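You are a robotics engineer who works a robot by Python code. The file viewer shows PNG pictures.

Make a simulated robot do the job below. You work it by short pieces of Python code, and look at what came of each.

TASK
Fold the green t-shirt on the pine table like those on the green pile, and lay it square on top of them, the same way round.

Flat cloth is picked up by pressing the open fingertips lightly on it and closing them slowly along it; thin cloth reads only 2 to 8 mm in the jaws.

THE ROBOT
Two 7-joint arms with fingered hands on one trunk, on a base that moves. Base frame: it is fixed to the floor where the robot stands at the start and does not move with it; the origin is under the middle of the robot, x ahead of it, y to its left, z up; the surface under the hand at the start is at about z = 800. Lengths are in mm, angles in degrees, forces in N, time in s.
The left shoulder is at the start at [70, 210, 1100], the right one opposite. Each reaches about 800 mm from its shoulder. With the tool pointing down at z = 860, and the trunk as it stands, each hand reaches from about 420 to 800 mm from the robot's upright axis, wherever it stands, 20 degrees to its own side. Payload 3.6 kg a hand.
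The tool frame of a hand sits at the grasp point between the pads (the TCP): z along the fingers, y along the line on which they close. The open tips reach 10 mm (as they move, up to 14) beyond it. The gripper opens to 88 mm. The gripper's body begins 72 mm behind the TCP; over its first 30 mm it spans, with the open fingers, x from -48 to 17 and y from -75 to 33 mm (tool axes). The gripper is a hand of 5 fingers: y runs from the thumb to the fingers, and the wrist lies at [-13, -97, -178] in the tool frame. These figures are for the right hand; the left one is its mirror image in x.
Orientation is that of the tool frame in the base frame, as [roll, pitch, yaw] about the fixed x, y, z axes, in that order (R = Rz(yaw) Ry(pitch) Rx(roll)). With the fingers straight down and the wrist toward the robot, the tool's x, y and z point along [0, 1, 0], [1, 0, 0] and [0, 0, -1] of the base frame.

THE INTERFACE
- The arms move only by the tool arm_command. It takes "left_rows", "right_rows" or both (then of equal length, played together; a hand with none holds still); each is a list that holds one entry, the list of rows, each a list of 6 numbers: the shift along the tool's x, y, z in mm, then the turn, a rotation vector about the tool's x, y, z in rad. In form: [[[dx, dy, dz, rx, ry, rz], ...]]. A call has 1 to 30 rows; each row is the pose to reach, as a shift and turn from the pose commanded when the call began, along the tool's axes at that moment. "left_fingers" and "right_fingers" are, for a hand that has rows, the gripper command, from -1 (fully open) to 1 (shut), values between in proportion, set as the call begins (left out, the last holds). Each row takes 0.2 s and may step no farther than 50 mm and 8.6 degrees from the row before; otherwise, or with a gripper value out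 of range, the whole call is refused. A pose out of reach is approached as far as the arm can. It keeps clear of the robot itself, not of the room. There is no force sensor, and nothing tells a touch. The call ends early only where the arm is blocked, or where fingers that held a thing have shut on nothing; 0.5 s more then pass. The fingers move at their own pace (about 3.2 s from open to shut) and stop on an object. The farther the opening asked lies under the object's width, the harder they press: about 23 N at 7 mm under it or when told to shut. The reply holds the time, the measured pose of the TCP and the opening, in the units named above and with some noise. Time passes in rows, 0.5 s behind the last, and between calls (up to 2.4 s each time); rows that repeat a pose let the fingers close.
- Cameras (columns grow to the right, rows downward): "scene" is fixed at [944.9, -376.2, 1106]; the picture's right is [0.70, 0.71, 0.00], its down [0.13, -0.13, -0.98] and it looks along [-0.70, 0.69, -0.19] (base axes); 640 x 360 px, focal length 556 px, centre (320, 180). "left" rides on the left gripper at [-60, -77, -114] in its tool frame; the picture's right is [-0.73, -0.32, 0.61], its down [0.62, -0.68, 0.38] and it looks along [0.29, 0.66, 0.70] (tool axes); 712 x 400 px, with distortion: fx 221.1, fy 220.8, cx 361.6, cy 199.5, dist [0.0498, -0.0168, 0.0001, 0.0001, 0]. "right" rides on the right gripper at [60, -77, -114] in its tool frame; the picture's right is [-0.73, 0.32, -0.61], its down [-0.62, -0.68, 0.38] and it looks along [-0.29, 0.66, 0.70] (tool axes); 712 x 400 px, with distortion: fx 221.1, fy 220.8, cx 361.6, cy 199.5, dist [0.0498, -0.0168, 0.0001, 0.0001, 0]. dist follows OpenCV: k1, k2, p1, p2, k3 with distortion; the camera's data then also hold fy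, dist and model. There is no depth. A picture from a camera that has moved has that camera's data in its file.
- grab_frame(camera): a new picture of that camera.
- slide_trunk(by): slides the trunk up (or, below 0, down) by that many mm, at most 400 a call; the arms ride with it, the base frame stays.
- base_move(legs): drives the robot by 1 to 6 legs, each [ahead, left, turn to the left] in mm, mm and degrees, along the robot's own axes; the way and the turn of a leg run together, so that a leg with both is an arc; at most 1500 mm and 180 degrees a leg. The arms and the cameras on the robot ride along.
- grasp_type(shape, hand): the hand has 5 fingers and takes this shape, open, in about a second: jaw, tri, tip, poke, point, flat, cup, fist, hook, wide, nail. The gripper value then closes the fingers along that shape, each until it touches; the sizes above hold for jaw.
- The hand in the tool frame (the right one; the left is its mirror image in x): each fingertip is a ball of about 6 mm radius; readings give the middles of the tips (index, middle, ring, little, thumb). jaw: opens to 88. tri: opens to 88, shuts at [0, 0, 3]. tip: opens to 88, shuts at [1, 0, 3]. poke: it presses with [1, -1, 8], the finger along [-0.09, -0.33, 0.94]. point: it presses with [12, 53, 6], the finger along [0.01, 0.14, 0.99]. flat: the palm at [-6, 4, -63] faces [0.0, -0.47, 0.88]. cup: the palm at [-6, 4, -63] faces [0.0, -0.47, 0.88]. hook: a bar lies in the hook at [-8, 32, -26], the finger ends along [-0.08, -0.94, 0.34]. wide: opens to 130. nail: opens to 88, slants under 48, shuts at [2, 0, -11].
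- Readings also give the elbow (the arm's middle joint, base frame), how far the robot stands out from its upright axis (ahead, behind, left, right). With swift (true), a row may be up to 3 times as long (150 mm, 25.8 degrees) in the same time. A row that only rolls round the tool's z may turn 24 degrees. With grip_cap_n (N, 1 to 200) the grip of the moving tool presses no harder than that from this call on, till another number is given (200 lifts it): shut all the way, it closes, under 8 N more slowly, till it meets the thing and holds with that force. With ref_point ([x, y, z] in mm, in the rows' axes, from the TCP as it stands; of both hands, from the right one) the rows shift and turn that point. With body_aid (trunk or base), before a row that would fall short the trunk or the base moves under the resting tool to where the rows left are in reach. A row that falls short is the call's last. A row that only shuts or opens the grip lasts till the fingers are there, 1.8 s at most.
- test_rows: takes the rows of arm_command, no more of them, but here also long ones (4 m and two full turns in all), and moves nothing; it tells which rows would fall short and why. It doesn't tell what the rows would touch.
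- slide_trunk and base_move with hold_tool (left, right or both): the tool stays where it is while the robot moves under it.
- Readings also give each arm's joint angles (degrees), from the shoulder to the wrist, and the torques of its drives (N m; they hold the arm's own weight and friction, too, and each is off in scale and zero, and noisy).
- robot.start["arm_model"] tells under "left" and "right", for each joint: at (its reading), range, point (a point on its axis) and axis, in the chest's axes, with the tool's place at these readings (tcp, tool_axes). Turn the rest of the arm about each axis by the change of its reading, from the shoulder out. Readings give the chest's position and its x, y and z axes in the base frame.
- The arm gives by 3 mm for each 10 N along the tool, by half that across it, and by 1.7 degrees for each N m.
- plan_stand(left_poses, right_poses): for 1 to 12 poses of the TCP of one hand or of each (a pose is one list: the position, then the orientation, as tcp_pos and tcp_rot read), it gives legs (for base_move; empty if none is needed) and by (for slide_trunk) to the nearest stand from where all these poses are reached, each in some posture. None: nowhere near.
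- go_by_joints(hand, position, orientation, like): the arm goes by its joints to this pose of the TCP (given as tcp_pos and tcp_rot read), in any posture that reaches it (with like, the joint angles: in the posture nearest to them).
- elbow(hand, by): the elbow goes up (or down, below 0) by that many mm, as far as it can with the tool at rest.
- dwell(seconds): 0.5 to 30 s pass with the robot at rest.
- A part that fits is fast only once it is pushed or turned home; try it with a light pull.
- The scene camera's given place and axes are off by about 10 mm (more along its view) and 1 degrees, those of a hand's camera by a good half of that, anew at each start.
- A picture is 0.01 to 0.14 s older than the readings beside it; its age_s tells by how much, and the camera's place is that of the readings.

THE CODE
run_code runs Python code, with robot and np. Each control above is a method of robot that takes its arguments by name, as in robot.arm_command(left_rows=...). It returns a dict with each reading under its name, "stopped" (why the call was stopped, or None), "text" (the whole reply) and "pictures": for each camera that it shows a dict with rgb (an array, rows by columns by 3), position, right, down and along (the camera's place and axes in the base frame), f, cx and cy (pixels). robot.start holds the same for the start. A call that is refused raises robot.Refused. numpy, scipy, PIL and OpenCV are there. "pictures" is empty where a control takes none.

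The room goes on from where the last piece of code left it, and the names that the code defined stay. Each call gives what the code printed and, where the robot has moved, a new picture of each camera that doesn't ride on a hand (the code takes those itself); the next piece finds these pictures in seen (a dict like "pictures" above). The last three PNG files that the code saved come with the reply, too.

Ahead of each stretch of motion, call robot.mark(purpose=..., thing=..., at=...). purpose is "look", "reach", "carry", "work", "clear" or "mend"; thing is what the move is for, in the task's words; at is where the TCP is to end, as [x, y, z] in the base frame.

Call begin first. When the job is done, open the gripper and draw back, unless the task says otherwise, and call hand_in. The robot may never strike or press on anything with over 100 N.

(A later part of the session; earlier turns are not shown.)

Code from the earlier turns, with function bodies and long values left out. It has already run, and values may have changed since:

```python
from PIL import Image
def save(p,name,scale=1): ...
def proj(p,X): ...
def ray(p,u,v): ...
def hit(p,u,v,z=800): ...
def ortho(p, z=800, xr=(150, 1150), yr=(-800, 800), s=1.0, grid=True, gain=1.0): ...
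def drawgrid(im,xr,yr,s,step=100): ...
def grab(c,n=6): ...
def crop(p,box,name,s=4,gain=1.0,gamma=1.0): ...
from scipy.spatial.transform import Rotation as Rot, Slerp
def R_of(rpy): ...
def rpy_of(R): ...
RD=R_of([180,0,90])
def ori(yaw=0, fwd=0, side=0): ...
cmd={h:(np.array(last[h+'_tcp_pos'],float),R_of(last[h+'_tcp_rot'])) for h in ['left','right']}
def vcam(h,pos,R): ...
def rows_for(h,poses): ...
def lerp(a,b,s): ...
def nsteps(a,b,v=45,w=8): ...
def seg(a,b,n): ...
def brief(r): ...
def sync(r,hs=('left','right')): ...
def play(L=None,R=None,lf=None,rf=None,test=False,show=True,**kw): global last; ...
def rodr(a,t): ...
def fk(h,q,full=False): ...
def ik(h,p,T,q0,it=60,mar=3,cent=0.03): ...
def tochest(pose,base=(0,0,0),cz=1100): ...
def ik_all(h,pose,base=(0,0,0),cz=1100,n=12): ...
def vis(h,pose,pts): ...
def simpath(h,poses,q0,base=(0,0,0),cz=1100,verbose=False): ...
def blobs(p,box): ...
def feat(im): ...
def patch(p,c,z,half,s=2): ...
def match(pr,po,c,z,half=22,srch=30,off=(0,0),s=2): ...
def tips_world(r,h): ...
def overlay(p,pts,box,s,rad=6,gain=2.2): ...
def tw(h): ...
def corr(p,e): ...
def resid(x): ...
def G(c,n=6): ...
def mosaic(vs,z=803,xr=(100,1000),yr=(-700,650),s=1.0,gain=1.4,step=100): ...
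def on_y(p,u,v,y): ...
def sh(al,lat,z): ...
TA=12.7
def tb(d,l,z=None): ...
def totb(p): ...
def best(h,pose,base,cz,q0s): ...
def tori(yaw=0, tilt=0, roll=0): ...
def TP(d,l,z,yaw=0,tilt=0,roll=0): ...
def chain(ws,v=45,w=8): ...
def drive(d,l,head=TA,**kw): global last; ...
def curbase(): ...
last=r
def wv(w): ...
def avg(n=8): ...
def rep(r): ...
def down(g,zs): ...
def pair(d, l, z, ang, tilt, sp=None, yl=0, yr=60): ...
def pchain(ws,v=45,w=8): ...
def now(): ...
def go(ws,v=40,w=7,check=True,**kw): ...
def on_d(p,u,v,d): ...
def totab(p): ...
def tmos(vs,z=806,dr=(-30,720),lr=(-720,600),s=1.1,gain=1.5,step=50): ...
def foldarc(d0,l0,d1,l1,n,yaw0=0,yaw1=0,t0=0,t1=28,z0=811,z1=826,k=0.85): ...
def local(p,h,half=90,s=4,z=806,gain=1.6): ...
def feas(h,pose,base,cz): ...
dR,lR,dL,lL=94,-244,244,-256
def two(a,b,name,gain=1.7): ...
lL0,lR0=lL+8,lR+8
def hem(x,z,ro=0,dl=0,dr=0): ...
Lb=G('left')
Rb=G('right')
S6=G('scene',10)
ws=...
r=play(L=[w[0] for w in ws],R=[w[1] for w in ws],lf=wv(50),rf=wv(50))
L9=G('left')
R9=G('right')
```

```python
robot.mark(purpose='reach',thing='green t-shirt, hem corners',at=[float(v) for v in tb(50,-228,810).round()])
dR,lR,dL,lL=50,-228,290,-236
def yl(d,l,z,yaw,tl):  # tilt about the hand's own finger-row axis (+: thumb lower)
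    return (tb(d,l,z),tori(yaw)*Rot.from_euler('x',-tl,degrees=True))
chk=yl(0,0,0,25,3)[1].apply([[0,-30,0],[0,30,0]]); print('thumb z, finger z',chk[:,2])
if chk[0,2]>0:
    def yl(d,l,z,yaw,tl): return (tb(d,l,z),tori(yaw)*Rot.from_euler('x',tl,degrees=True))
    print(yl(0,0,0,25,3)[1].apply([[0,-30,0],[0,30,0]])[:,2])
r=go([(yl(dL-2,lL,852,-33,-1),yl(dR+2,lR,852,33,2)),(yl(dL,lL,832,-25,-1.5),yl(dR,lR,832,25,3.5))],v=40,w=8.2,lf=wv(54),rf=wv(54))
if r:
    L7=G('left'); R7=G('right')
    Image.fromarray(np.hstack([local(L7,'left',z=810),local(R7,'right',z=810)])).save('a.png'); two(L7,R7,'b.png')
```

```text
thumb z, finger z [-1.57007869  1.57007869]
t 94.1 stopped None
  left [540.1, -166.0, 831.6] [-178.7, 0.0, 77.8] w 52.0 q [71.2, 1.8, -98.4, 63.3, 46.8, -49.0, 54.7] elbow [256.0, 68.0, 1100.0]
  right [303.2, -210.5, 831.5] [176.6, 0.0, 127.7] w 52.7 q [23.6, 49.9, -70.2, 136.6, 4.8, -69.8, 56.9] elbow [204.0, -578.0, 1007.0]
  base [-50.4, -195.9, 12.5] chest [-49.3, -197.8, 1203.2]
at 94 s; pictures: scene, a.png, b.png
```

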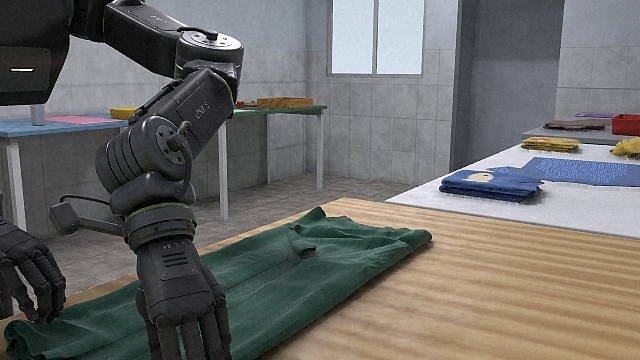

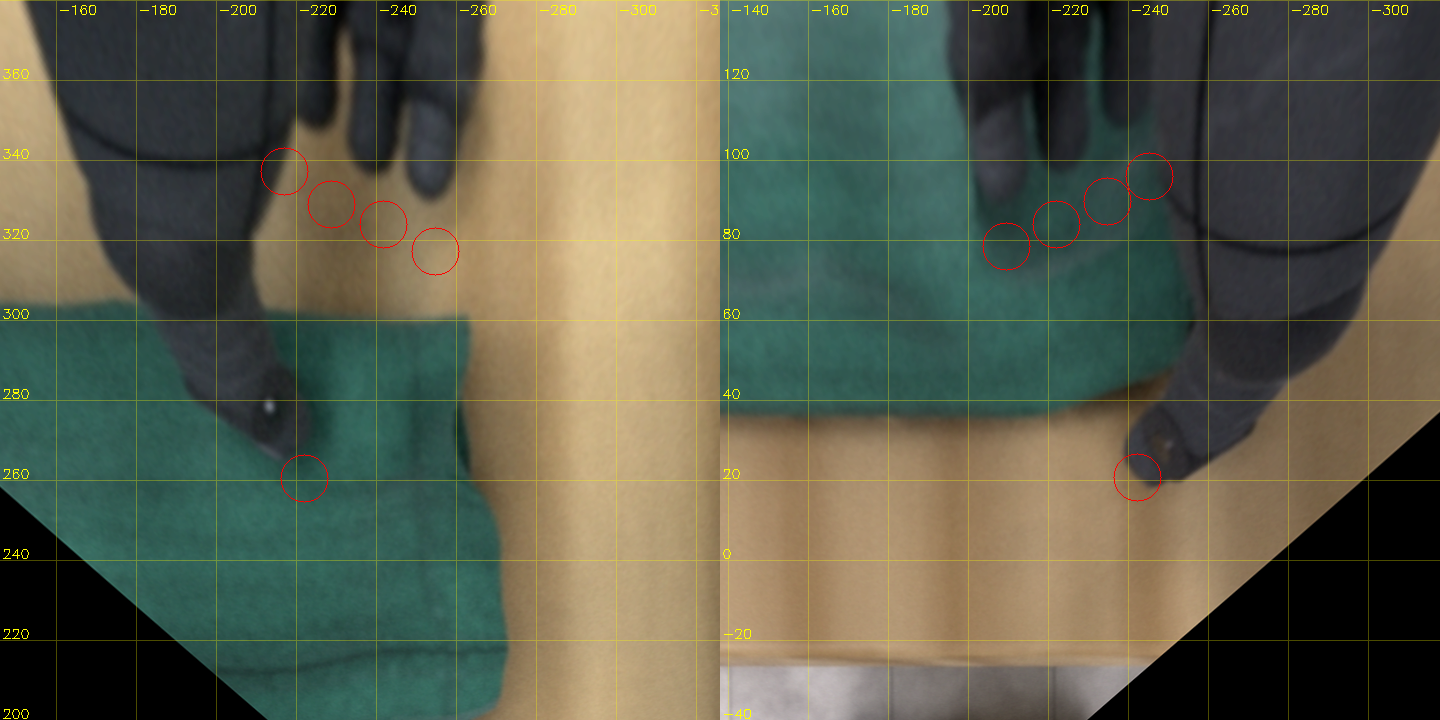

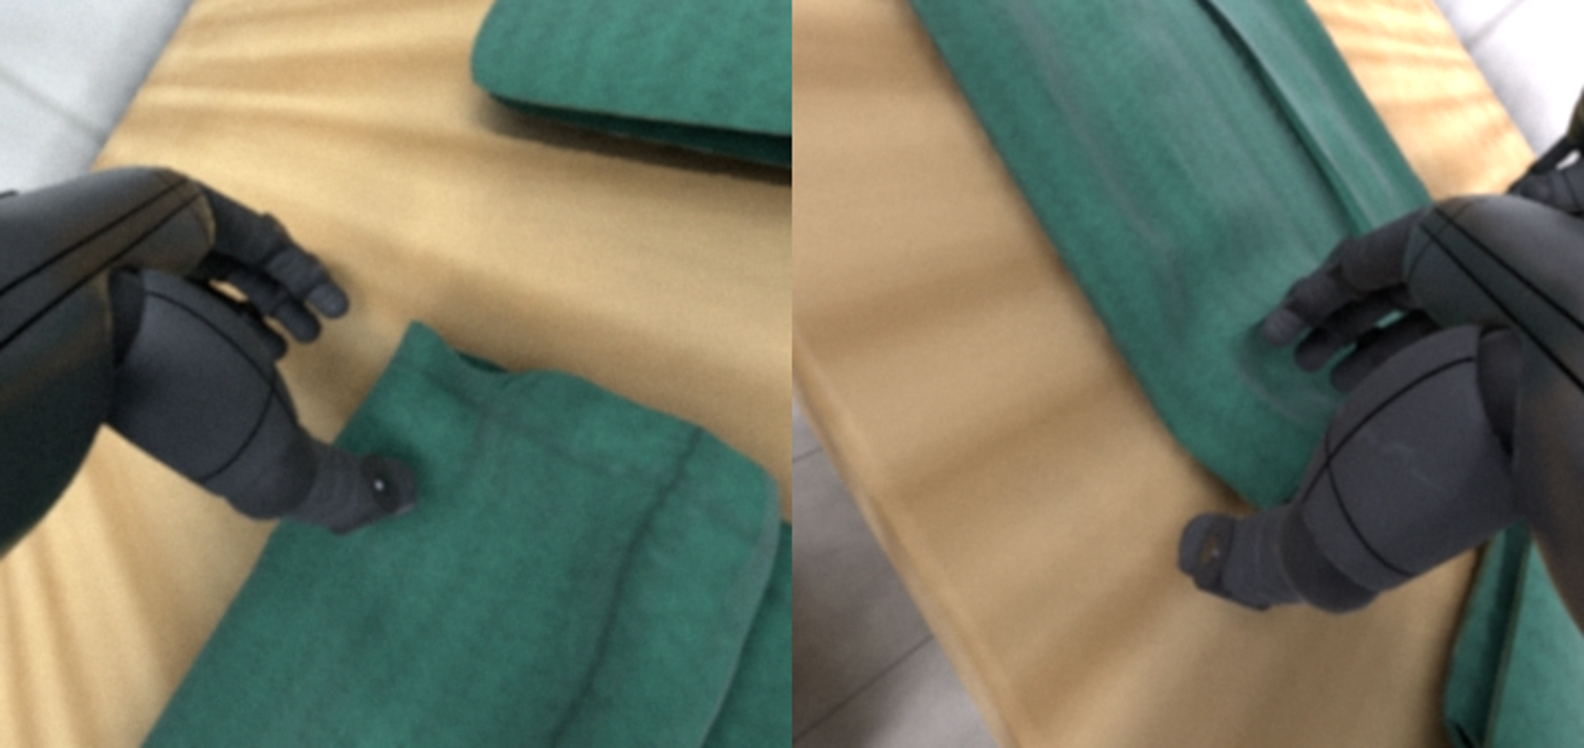

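```python
dR,lR,dL,lL=51,-230,289,-238
zs=(820,812,808)
r=play(L=[yl(dL,lL,z,-25,-1.5) for z in zs],R=[yl(dR,lR,z,25,3.5) for z in zs],show=False); rep(r)
sh_=[0,0,0,0.5,1,1.5,2,2.5,3,3.5,4,4,4,4,4,4]
r=play(L=[yl(dL-s,lL,808,-25,-1.5) for s in sh_],R=[yl(dR+s,lR,808,25,3.5) for s in sh_],lf=1.0,rf=1.0,show=False); rep(r); print(r['time'])
La=G('left'); Ra=G('right'); two(La,Ra,'a.png')
robot.mark(purpose='work',thing='green t-shirt: fold the hem up to the shoulders',at=[float(v) for v in tb(55,360,850).round()])
dL2,dR2=dL-4,dR+4
def hem(x,z,yaw,ro=0,dl=0,dr=0): return (TP(dL2+dl,lL+x,z,-yaw,0,ro),TP(dR2+dr,lR+x,z,yaw,0,ro))
ws=[hem(1,817,25),hem(5,831,26),hem(13,849,28),hem(24,870,31)]
r=play(L=[w[0] for w in ws],R=[w[1] for w in ws],show=False); rep(r)
Lb=G('left'); Rb=G('right'); two(Lb,Rb,'b.png')
S6=G('scene',6); crop(S6,(0,220,280,360),'c.png',5.4,2.6,0.85)
```

```text
left err [ 0.3 -0.5  3.1] pos [539.6, -169.1, 811.1] w 51.8 tq [11.55, -1.67, 2.89, 0.12, 0.14, -0.11, -0.04]
    tips [[-5.7, 32.8, 2.8], [9.0, 33.4, 3.0], [23.0, 32.2, -0.7], [36.9, 34.4, -10.2], [0.4, -32.6, 1.4]]
right err [-0.8  1.6  3.3] pos [304.5, -211.6, 811.3] w 52.9 tq [2.77, 3.76, 0.45, 1.76, 0.37, -0.33, -0.12]
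    tips [[4.6, 33.2, 3.5], [-10.2, 33.1, 3.5], [-22.9, 33.2, -0.1], [-35.1, 34.8, -9.2], [-0.1, -33.7, 1.9]]
left err [1.1 0.6 3.5] pos [536.5, -168.9, 811.5] w 0.0 tq [10.74, -1.66, 2.57, 0.4, 0.23, 0.04, 0.0]
    tips [[-4.6, -3.0, 2.2], [9.2, -3.8, 2.0], [22.3, -1.1, 0.3], [35.8, 0.0, -9.9], [-0.9, -16.9, 1.9]]
right err [-1.3  2.3  3.7] pos [307.9, -210.0, 811.7] w 4.9 tq [2.93, 4.51, 0.73, 0.9, 0.25, -0.5, -0.09]
    tips [[4.1, 16.2, 2.3], [-8.8, 15.0, 3.1], [-22.9, 8.6, -0.3], [-36.6, 11.0, -10.1], [0.1, 3.3, 1.7]]
101.7
left err [ 0.3  0.5 -0.1] pos [530.4, -145.6, 869.9] w 0.0 tq [14.99, -1.24, 5.83, 0.29, -0.18, 0.43, 0.0]
    tips [[-4.6, -3.0, 2.2], [9.2, -3.8, 2.0], [22.3, -1.1, 0.3], [35.8, 0.0, -9.9], [-1.6, -16.0, 2.5]]
right err [-0.5  1.6 -0.1] pos [303.4, -187.3, 869.9] w 4.3 tq [6.12, 2.85, 3.26, 3.97, -0.38, 0.25, -0.04]
    tips [[4.1, 16.2, 2.3], [-8.5, 14.6, 2.9], [-23.4, 8.9, 0.2], [-36.6, 11.0, -10.1], [0.1, 3.3, 1.7]]
at 104 s; pictures: scene, a.png, b.png, c.png
```

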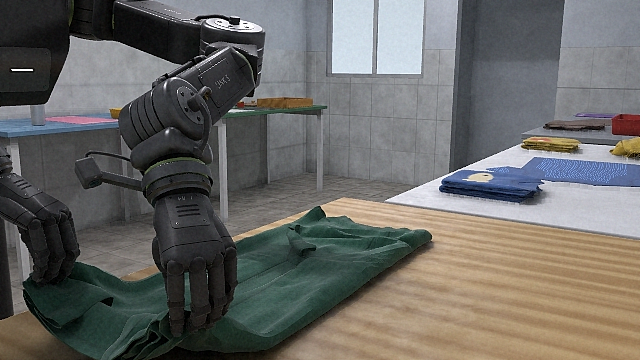

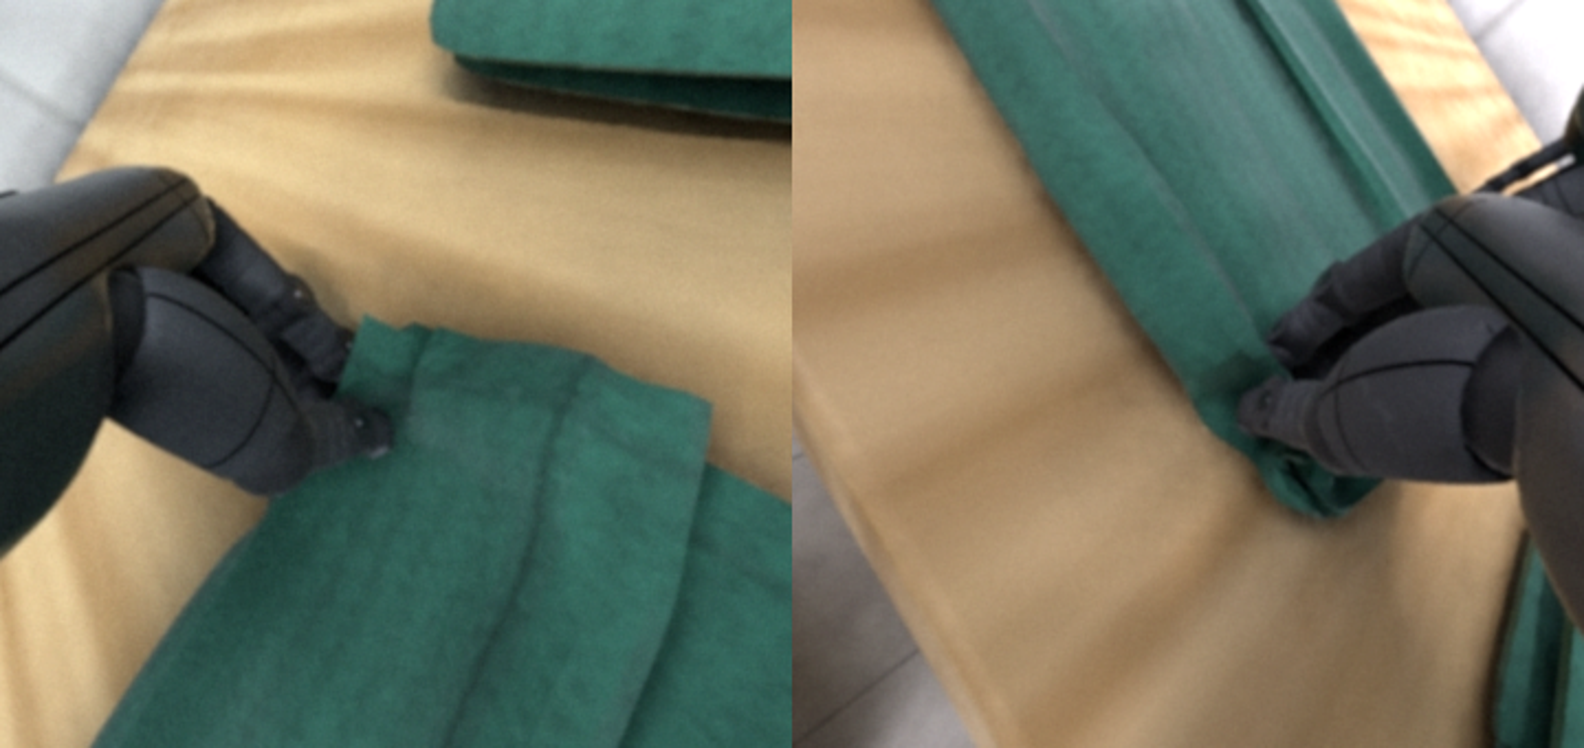

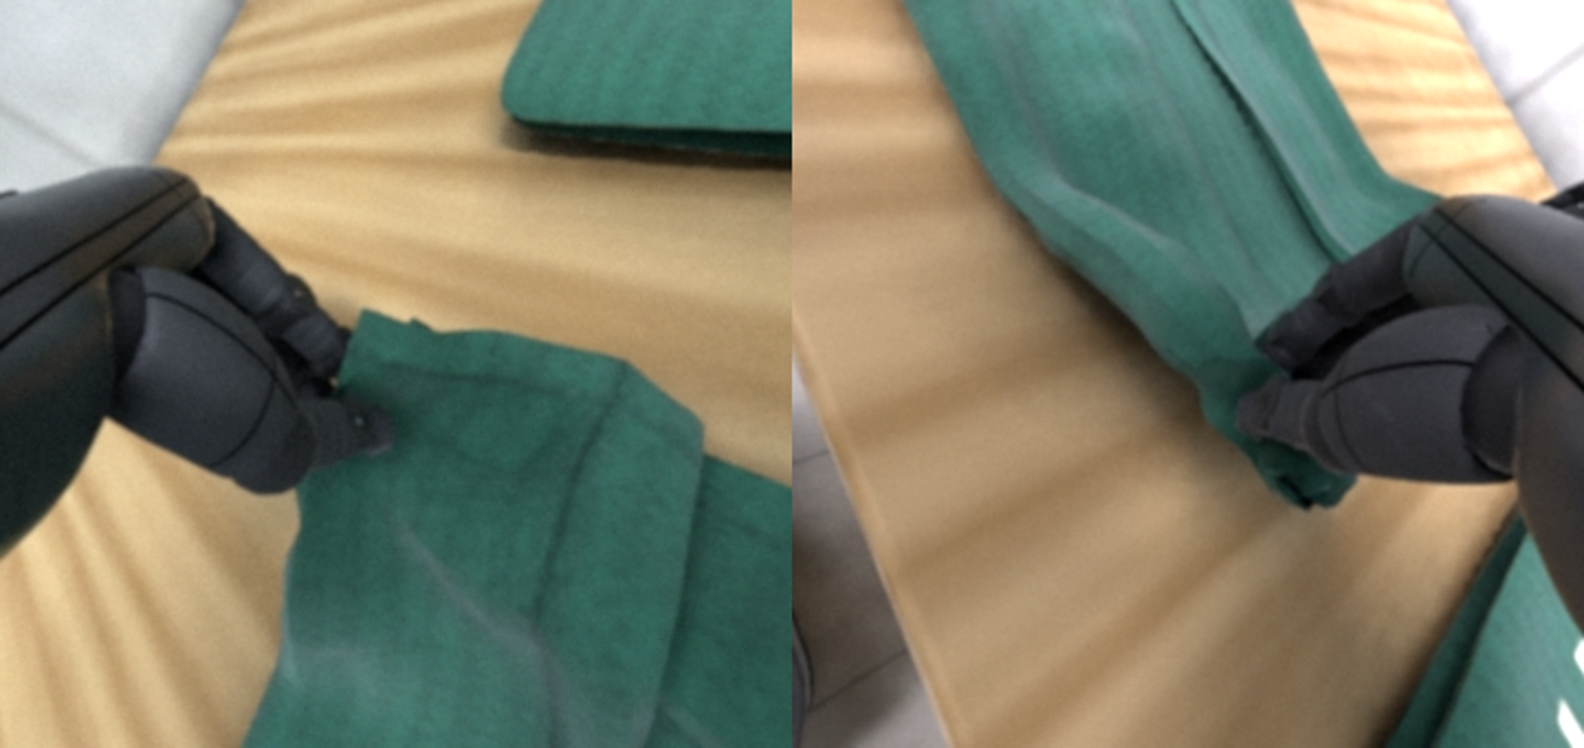

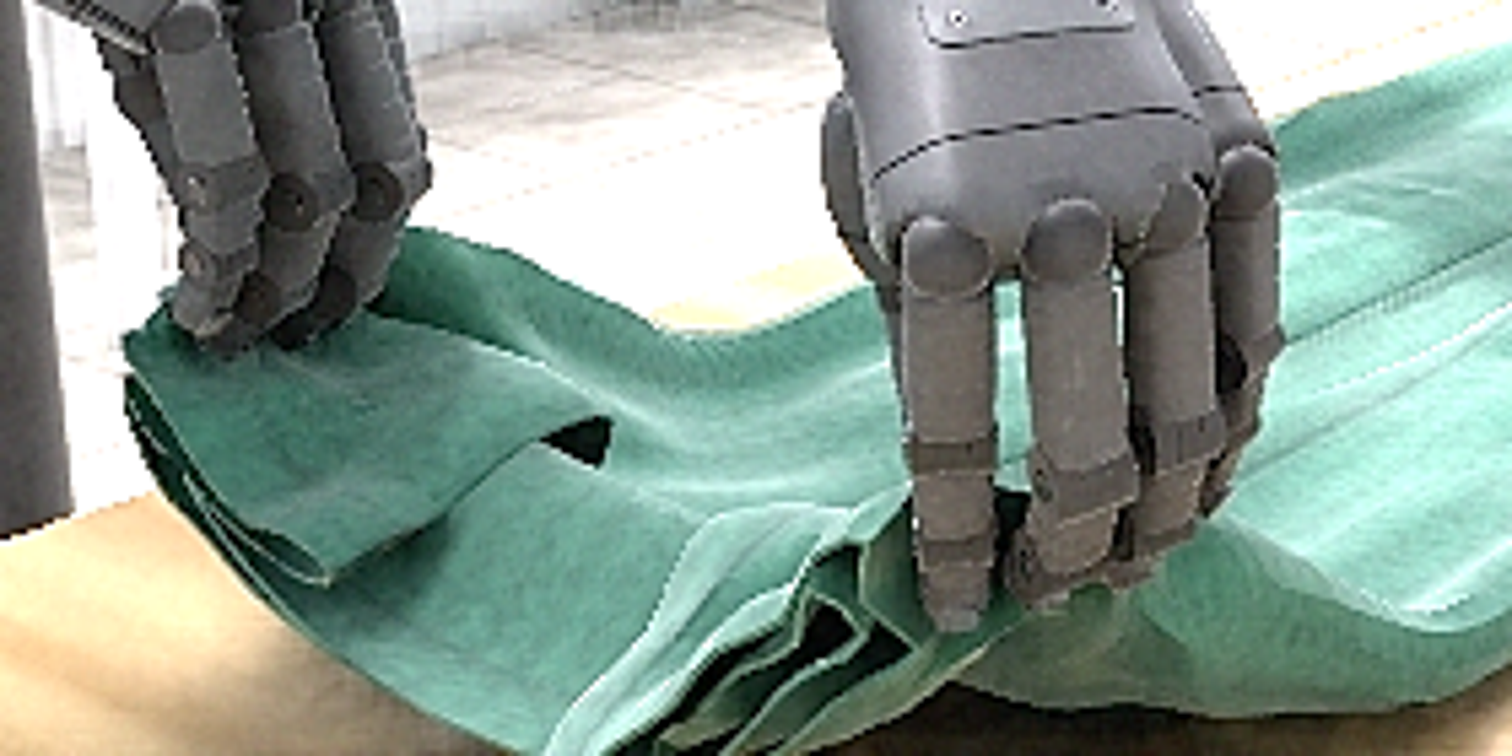

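```python
ws=[hem(42,900,36,-3,3,-3),hem(64,930,42,-6,5,-5),hem(88,956,48,-9,6,-6),hem(114,976,54,-12,6,-6)]
r=play(L=[w[0] for w in ws],R=[w[1] for w in ws]); 
S6=G('scene',4); crop(S6,(0,120,480,360),'a.png',3,2.0,0.9)
b0=totb(last['robot x, y, heading'])
r=drive(b0[0],b0[1]+360)
print(totb(cmd['left'][0]),totb(cmd['right'][0]))
S7=G('scene',4); crop(S7,(0,120,480,360),'b.png',3,2.0,0.9)
Lb=G('left'); Rb=G('right')
im=np.vstack([Lb['rgb'],Rb['rgb']]); im=Image.fromarray(np.clip(im*1.6,0,255).astype(np.uint8)); im.resize((int(712*1.5),1200),Image.BICUBIC).save('c.png')
```

```text
t 105.9 stopped None
  left [516.3, -55.2, 975.8] [170.2, 6.9, 48.1] w 0.0 q [81.0, 32.6, -89.1, 86.1, 91.0, -38.9, -2.2] elbow [203.1, 220.0, 1160.0]
  right [277.8, -101.1, 975.7] [-170.3, 6.9, 157.4] w 4.1 q [87.3, 24.4, -95.2, 133.2, 57.1, -77.0, 56.5] elbow [368.0, -421.0, 1186.0]
  base [-50.4, -195.9, 12.5] chest [-48.9, -196.4, 1202.6]
t 108.7 stopped None
  left [436.1, 298.9, 975.9] [169.9, 6.9, 48.1] w 0.0 q [80.9, 32.7, -89.0, 86.3, 90.9, -38.6, -2.2] elbow [122.0, 574.0, 1160.0]
  right [197.6, 253.1, 975.5] [-170.1, 7.0, 157.4] w 4.1 q [87.3, 24.2, -95.2, 133.1, 57.2, -77.2, 56.5] elbow [288.0, -67.0, 1186.0]
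  base [-131.2, 155.1, 12.6] chest [-129.0, 157.8, 1202.6]
  base in table frame [-293.9  225.2]
[291.15806359 240.78081736] [ 48.4241187  248.53465498]
at 109 s; pictures: scene, a.png, b.png, c.png
```

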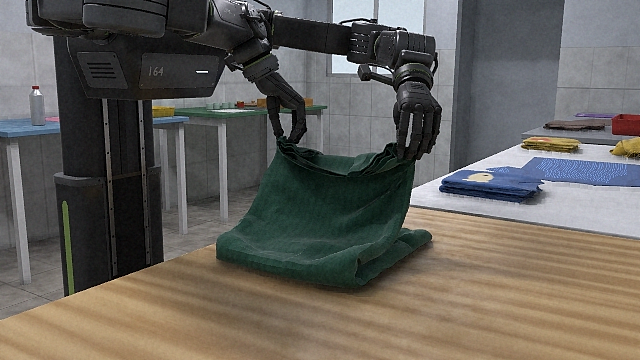

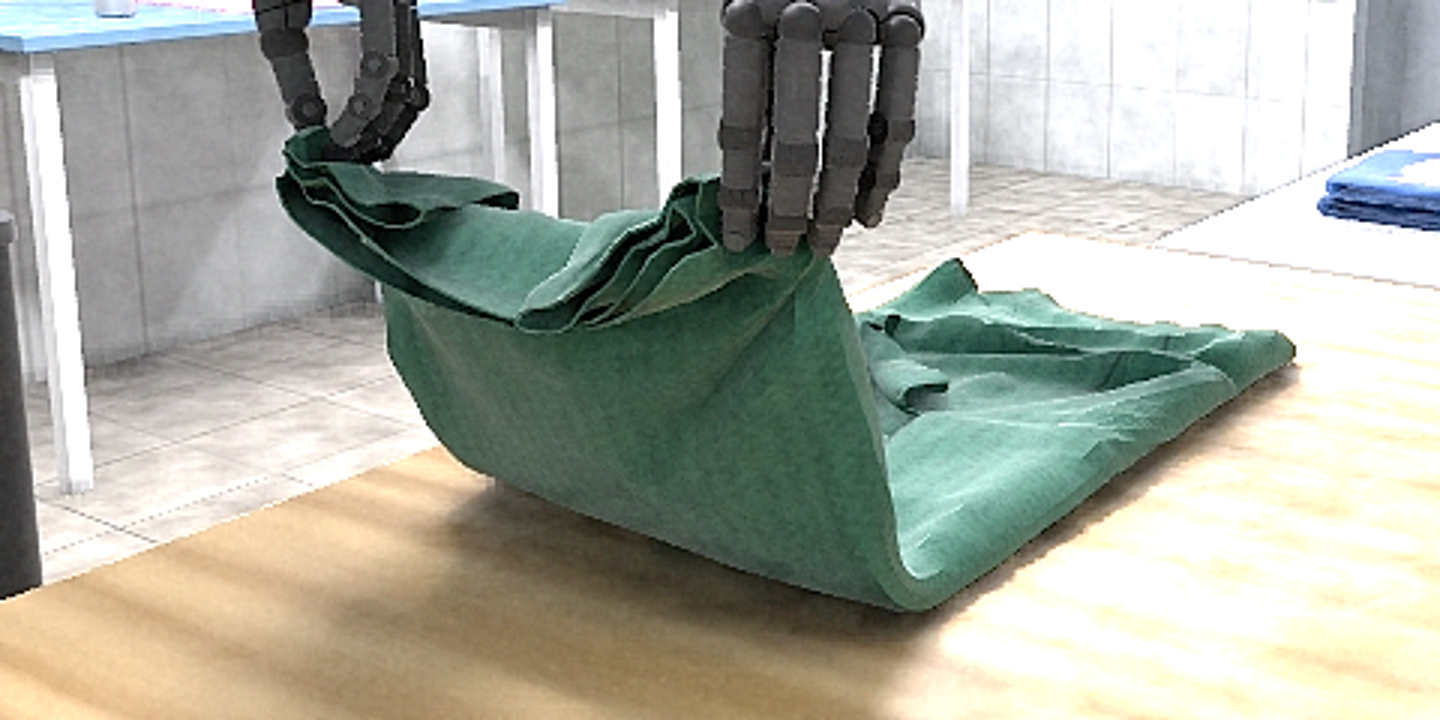

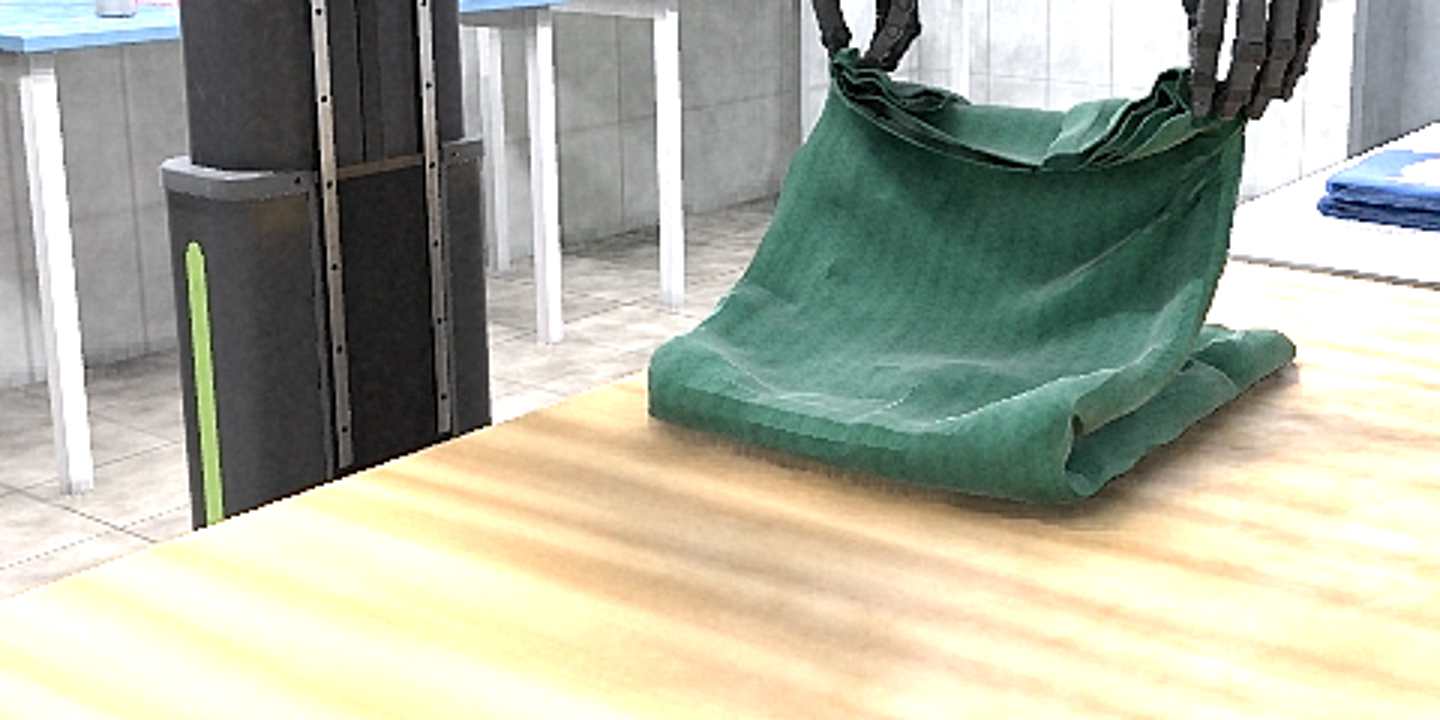

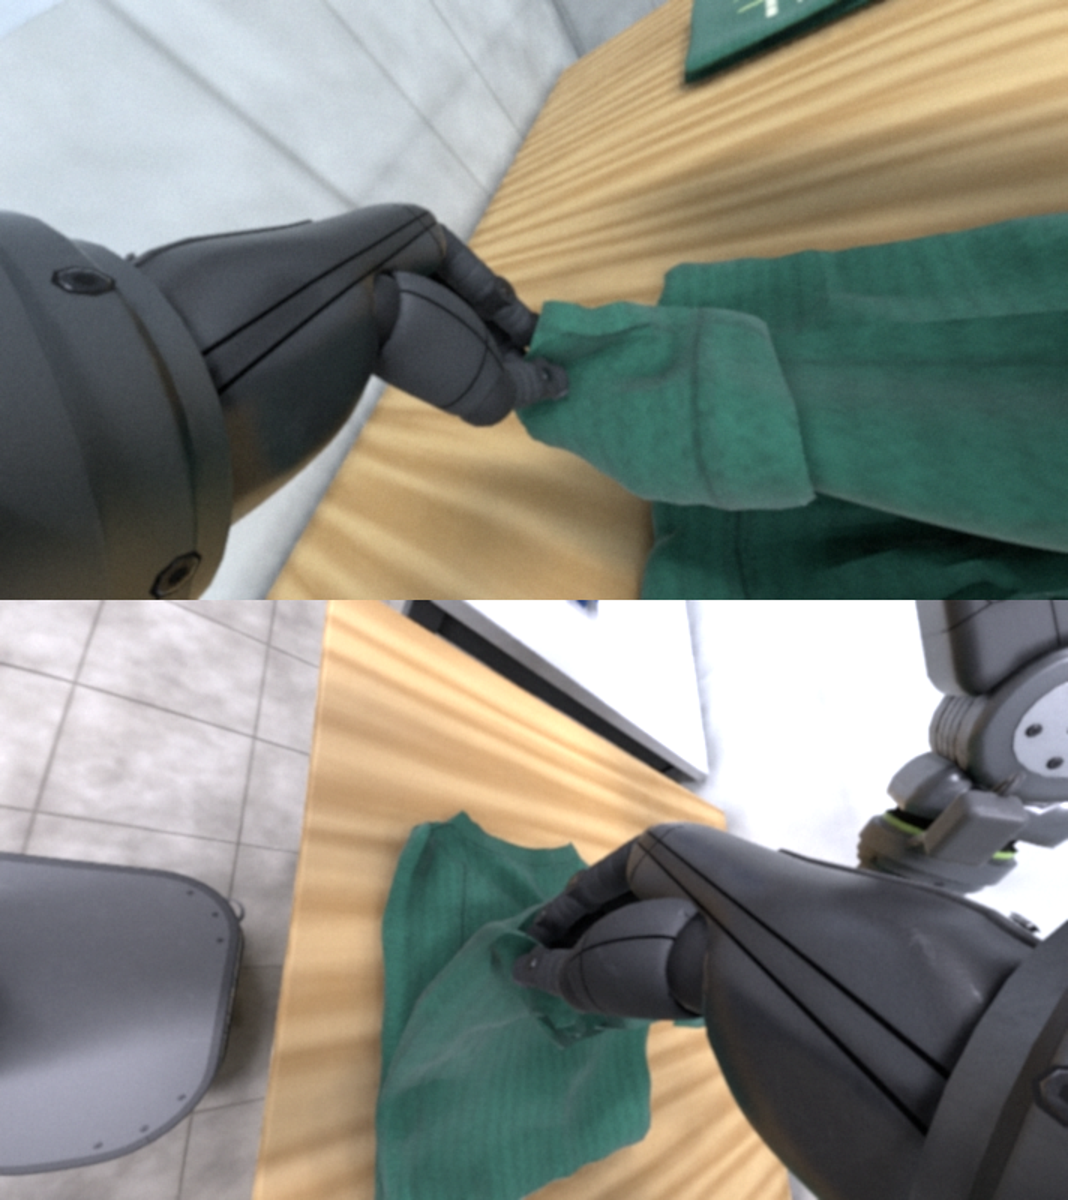

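```python
Image.fromarray(tmos([Rb,Lb],z=810,dr=(-30,420),lr=(-50,550),s=2.2,step=20)).save('a.png')
def parts(h,pose):
    s=1 if h=='right' else -1
    P_={'cam':[60*s,-77,-114],'wrist':[-13*s,-97,-178],'little':[-48*s,20,-40],'thumbbase':[0,-75,-85]}
    out={k:(pose[0]+pose[1].apply(v)) for k,v in P_.items()}
    return {k:tuple(int(x) for x in (*totb(v),v[2])) for k,v in out.items()}, (Rot.from_euler('z',-TA,degrees=True)*pose[1]).apply([-1,0,0]).round(2)
b,cz=curbase()
for h,opts in (('left',[(-10,0,-80),(0,0,-85),(-20,0,-80),(0,15,-90)]),('right',[(90,70,-30),(90,60,-45),(90,80,-45),(100,50,-35),(90,75,-10)])):
    for o in opts:
        d=288 if h=='left' else 50
        ws=[cmd[h],TP(d,275,965,*o),TP(d,335,900,*o)]
        w,Q=simpath(h,chain(ws,30,5),last[h+'_joint angles'],b,cz)
        print(h,o,round(w,1),Q[-1].round(),parts(h,ws[-1]))
        t=robot.test_rows(**{h+'_rows':[rows_for(h,chain(ws,40,7.5))]}); print('    ',t['text'].split('\n')[0])
```

```text
left (-10, 0, -80) 0.0 [ 22.  23. -19.  70. 119. -45. -17.] ({'cam': (201, 439, 964), 'wrist': (194, 515, 901), 'little': (316, 381, 863), 'thumbbase': (214, 420, 901)}, array([-0.17, -0.17,  0.97]))
     every row is in reach
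left (0, 0, -85) 0.0 [ 21.  24. -20.  71. 117. -43.  -5.] ({'cam': (211, 443, 969), 'wrist': (191, 513, 902), 'little': (308, 379, 855), 'thumbbase': (212, 419, 907)}, array([-0.  , -0.09,  1.  ]))
     every row is in reach
left (-20, 0, -80) 0.0 [ 23.  18. -13.  64. 120. -53. -32.] ({'cam': (195, 442, 949), 'wrist': (201, 518, 886), 'little': (323, 381, 869), 'thumbbase': (217, 423, 889)}, array([-0.34, -0.16,  0.93]))
     every row is in reach
left (0, 15, -90) 0.0 [ 22.  13.  -7.  59. 122. -58. -29.] ({'cam': (198, 449, 938), 'wrist': (197, 513, 862), 'little': (319, 375, 858), 'thumbbase': (215, 420, 880)}, array([-0.26, -0.  ,  0.97]))
     every row is in reach
right (90, 70, -30) 106.7 [ 106.  -21. -132.  114.   34.  -79.   61.] ({'cam': (-99, 325, 890), 'wrist': (-135, 339, 981), 'little': (43, 372, 953), 'thumbbase': (-54, 312, 938)}, array([ 0.34, -0.  ,  0.94]))
     right hand would fall short: row 7, 8, 9, 10, 11, 12 (row 7: the arm would meet the robot's body; short by 4.0 mm and 9.0 degrees; another posture of the arm reaches the last pose; with body_aid the robot looks for a place from which the rows are in reach)
right (90, 60, -45) 101.8 [ 107.  -21. -128.  109.   54.  -79.   56.] ({'cam': (-96, 361, 915), 'wrist': (-111, 392, 1008), 'little': (61, 377, 948), 'thumbbase': (-47, 342, 956)}, array([ 0.5 , -0.  ,  0.87]))
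     right hand would fall short: row 7, 8, 9, 10, 11, 12 (row 7: the arm would meet the robot's body; short by 2.0 mm and 4.0 degrees; no clear posture reaches the last pose from here; it does with the base 0.0 mm ahead and 100.0 to the left; it does with the tool turned by [13.0, 25.0, -11.0] degrees about the base axes; with body_aid the robot looks for a place from which the rows are in reach)
right (90, 80, -45) 175.8 [ 110.  -21. -133.  111.   45.  -79.   62.] ({'cam': (-93, 361, 864), 'wrist': (-139, 392, 946), 'little': (44, 377, 949), 'thumbbase': (-61, 342, 919)}, array([ 0.17, -0.  ,  0.98]))
     right hand would fall short: row 7, 8, 9, 10, 11, 12, 13, 14 (row 7: the arm would meet the robot's body; short by 3.0 mm and 9.0 degrees; no clear posture reaches the last pose from here; it does with the base 71.0 mm ahead and 71.0 to the left; it does with the tool turned by [7.0, 9.0, 9.0] degrees about the base axes; with body_aid the robot looks for a place from which the rows are in reach)
right (100, 50, -35) 24.2 [ 101.  -21. -123.  109.   53.  -79.   43.] ({'cam': (-88, 329, 956), 'wrist': (-83, 360, 1050), 'little': (65, 380, 944), 'thumbbase': (-27, 323, 981)}, array([0.71, 0.14, 0.69]))
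     right hand would fall short: row 10, 11 (row 10: the arm would meet the robot's body; short by 14.0 mm and 0.0 degrees; the last pose is in reach with the trunk moved by -150.0 mm; with body_aid the robot looks for a place from which the rows are in reach)
right (90, 75, -10) 90.6 [ 104.  -21. -139.  117.   11.  -79.   64.] ({'cam': (-86, 278, 874), 'wrist': (-132, 270, 962), 'little': (27, 361, 955), 'thumbbase': (-43, 275, 925)}, array([ 0.26, -0.  ,  0.97]))
     right hand would fall short: row 8, 9, 10, 11, 12, 13, 14 (row 8: the arm would meet the robot's body; short by 3.0 mm and 8.0 degrees; another posture of the arm reaches the last pose; with body_aid the robot looks for a place from which the rows are in reach)
at 109 s; pictures: scene, a.png
```

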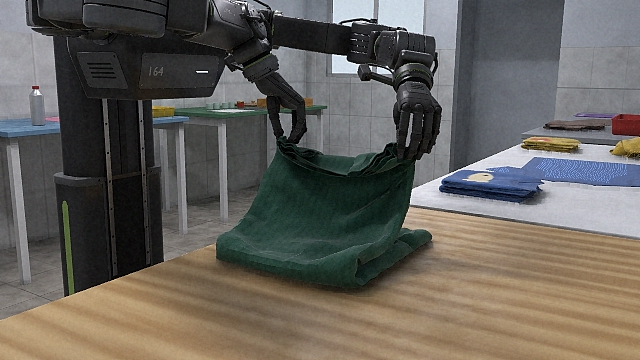

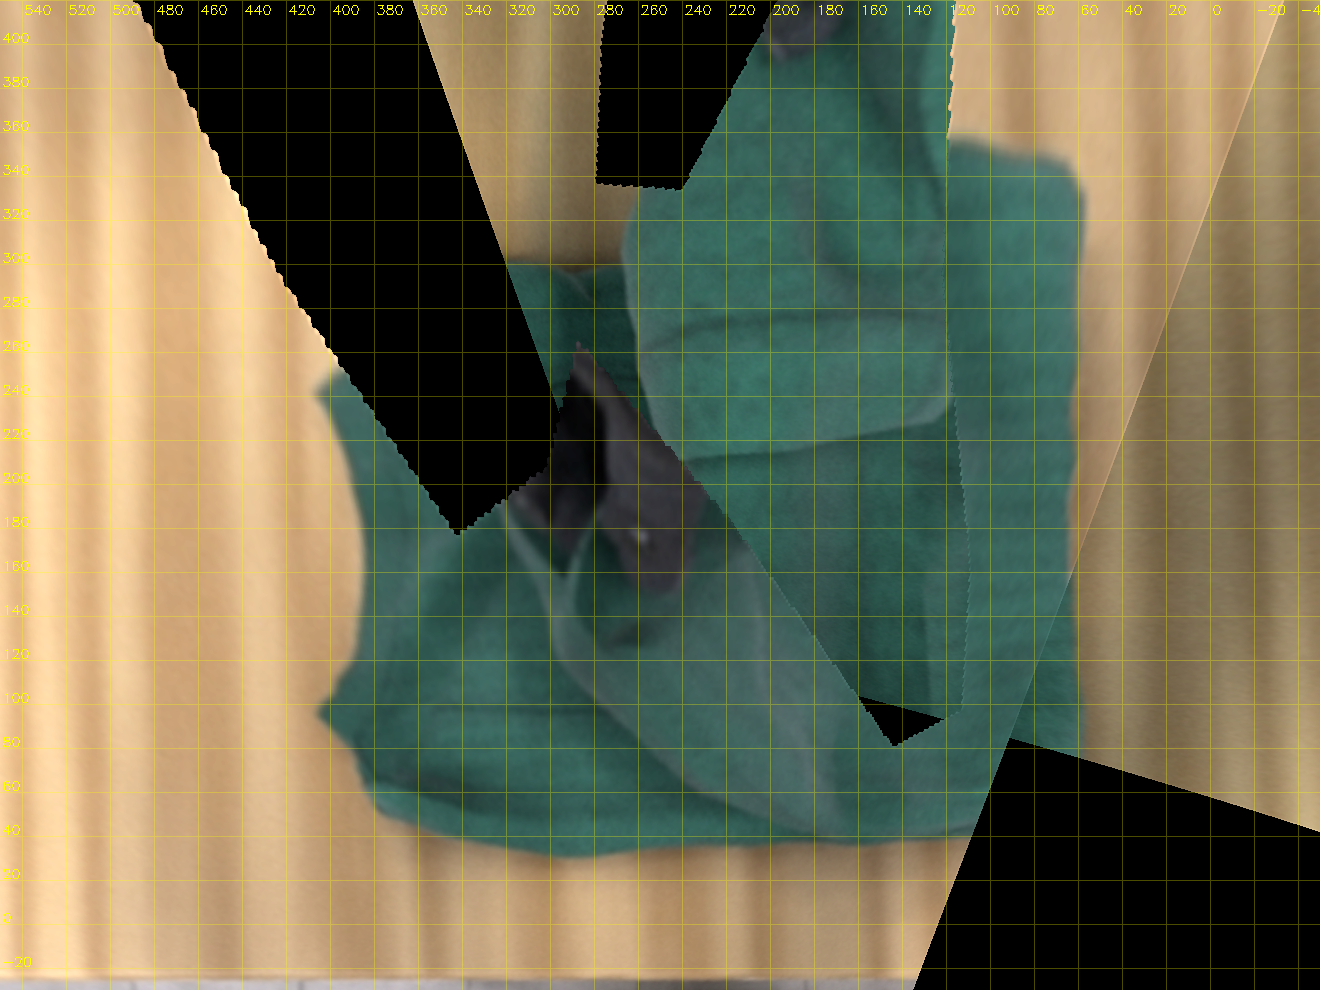

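```python
def TQ(d,l,z,yaw,tilt,roll):
    return (tb(d,l,z),Rot.from_euler('z',TA,degrees=True)*Rot.from_euler('x',roll,degrees=True)*Rot.from_euler('y',-tilt,degrees=True)*Rot.from_euler('z',yaw,degrees=True)*RD)
for o in [(90,70,-30),(90,60,-20),(90,80,-20),(100,60,-10),(110,60,0),(110,50,-10),(100,70,-20),(120,55,0),(90,60,0),(105,75,0)]:
    ws=[cmd['right'],TQ(50,270,965,*o),TQ(50,322,900,*o)]
    w,Q=simpath('right',chain(ws,30,5),last['right_joint angles'],b,cz)
    print(o,round(w,1),Q[-1].round(),parts('right',ws[-1]))
    t=robot.test_rows(right_rows=[rows_for('right',chain(ws,40,7.5))]); print('    ',t['text'].split('\n')[0])
```

```text
(90, 70, -30) 25.7 [ 103.  -21. -135.  122.   23.  -79.   39.] ({'cam': (-77, 246, 923), 'wrist': (-112, 274, 1011), 'little': (28, 368, 940), 'thumbbase': (-29, 271, 962)}, array([0.34, 0.47, 0.81]))
     right hand would fall short: row 12, 13, 14, 15 (row 12: the arm would meet the robot's body; short by 2.0 mm and 7.0 degrees; another posture of the arm reaches the last pose; with body_aid the robot looks for a place from which the rows are in reach)
(90, 60, -20) 1.4 [ 104.  -21. -135.  124.   22.  -79.   53.] ({'cam': (-78, 251, 931), 'wrist': (-97, 265, 1027), 'little': (39, 361, 951), 'thumbbase': (-23, 266, 965)}, array([0.5 , 0.3 , 0.81]))
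     every row is in reach
(90, 80, -20) 61.6 [ 104.  -21. -141.  122.    8.  -79.   47.] ({'cam': (-72, 236, 889), 'wrist': (-123, 245, 974), 'little': (18, 359, 944), 'thumbbase': (-33, 256, 939)}, array([0.17, 0.34, 0.93]))
     right hand would fall short: row 9, 10, 11, 12, 13, 14, 15 (row 9: the arm would meet the robot's body; short by 2.0 mm and 6.0 degrees; another posture of the arm reaches the last pose; with body_aid the robot looks for a place from which the rows are in reach)
(100, 60, -10) 0.0 [  95.   -9. -131.  126.   13.  -79.   39.] ({'cam': (-71, 240, 932), 'wrist': (-89, 250, 1029), 'little': (37, 359, 952), 'thumbbase': (-17, 258, 965)}, array([0.49, 0.32, 0.81]))
     every row is in reach
(110, 60, 0) 1.7 [  85.    2. -126.  127.    5.  -76.   25.] ({'cam': (-63, 229, 930), 'wrist': (-81, 235, 1028), 'little': (34, 357, 953), 'thumbbase': (-10, 251, 964)}, array([0.47, 0.34, 0.81]))
     every row is in reach
(110, 50, -10) 0.0 [  93.   -2. -122.  124.   29.  -67.   20.] ({'cam': (-56, 239, 965), 'wrist': (-57, 262, 1061), 'little': (43, 366, 948), 'thumbbase': (1, 265, 985)}, array([0.6 , 0.46, 0.65]))
     every row is in reach
(100, 70, -20) 14.3 [ 103.  -21. -136.  123.   21.  -79.   40.] ({'cam': (-72, 239, 925), 'wrist': (-107, 264, 1015), 'little': (27, 367, 941), 'thumbbase': (-25, 266, 964)}, array([0.34, 0.48, 0.81]))
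     right hand would fall short: row 13, 14, 15 (row 13: the arm would meet the robot's body; short by 27.0 mm and 0.0 degrees; another posture of the arm reaches the last pose; with body_aid the robot looks for a place from which the rows are in reach)
(120, 55, 0) 0.0 [  88.    3. -122.  126.   19.  -67.   14.] ({'cam': (-51, 225, 954), 'wrist': (-61, 244, 1051), 'little': (35, 363, 948), 'thumbbase': (1, 257, 979)}, array([0.5 , 0.5 , 0.71]))
     every row is in reach
(90, 60, 0) 25.0 [ 107.  -21. -143.  126.    3.  -79.   78.] ({'cam': (-78, 245, 905), 'wrist': (-97, 225, 1000), 'little': (39, 342, 961), 'thumbbase': (-23, 247, 942)}, array([ 0.5 , -0.  ,  0.87]))
     right hand would fall short: row 9, 10, 11, 12 (row 9: joint 4, 6 at its end (1 is at the shoulder); short by 3.0 mm and 9.0 degrees; another posture of the arm reaches the last pose; with body_aid the robot looks for a place from which the rows are in reach)
(105, 75, 0) 45.5 [ 104.  -21. -143.  124.    4.  -79.   56.] ({'cam': (-69, 232, 892), 'wrist': (-112, 231, 982), 'little': (22, 353, 950), 'thumbbase': (-27, 249, 940)}, array([0.25, 0.26, 0.93]))
     right hand would fall short: row 10, 11, 12, 13, 14, 15 (row 10: the arm would meet the robot's body; short by 2.0 mm and 8.0 degrees; another posture of the arm reaches the last pose; with body_aid the robot looks for a place from which the rows are in reach)
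at 109 s; pictures: scene
```

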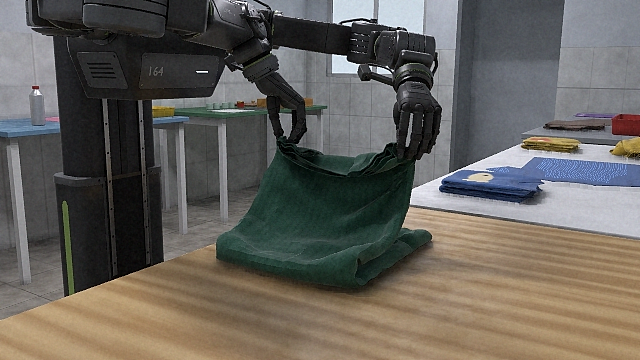

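```python
r=go([(TP(296,272,955,0,0,-90),TQ(51,268,955,110,57,-6))],v=30,w=7.5)
if r:
    S7=G('scene',6); crop(S7,(180,90,500,310),'b.png',4.5,2.0,0.9)
    Lb=G('left'); Rb=G('right')
    im=np.vstack([Lb['rgb'],Rb['rgb']]); im=Image.fromarray(np.clip(im*1.6,0,255).astype(np.uint8)); im.resize((int(712*1.5),1200),Image.BICUBIC).save('c.png')
```

```text
t 112.6 stopped None
  left [434.0, 327.9, 955.7] [-133.8, 89.9, 148.9] w 0.0 q [31.7, 31.0, -44.4, 80.7, 139.6, -22.5, -7.4] elbow [16.0, 549.0, 981.0]
  right [196.0, 271.3, 955.0] [-144.9, 48.5, -128.0] w 4.0 q [104.4, 6.2, -126.1, 141.3, 19.2, -72.1, 29.3] elbow [278.9, 23.0, 1262.0]
  base [-131.2, 155.2, 12.6] chest [-129.6, 157.3, 1202.5]
at 113 s; pictures: scene, b.png, c.png
```

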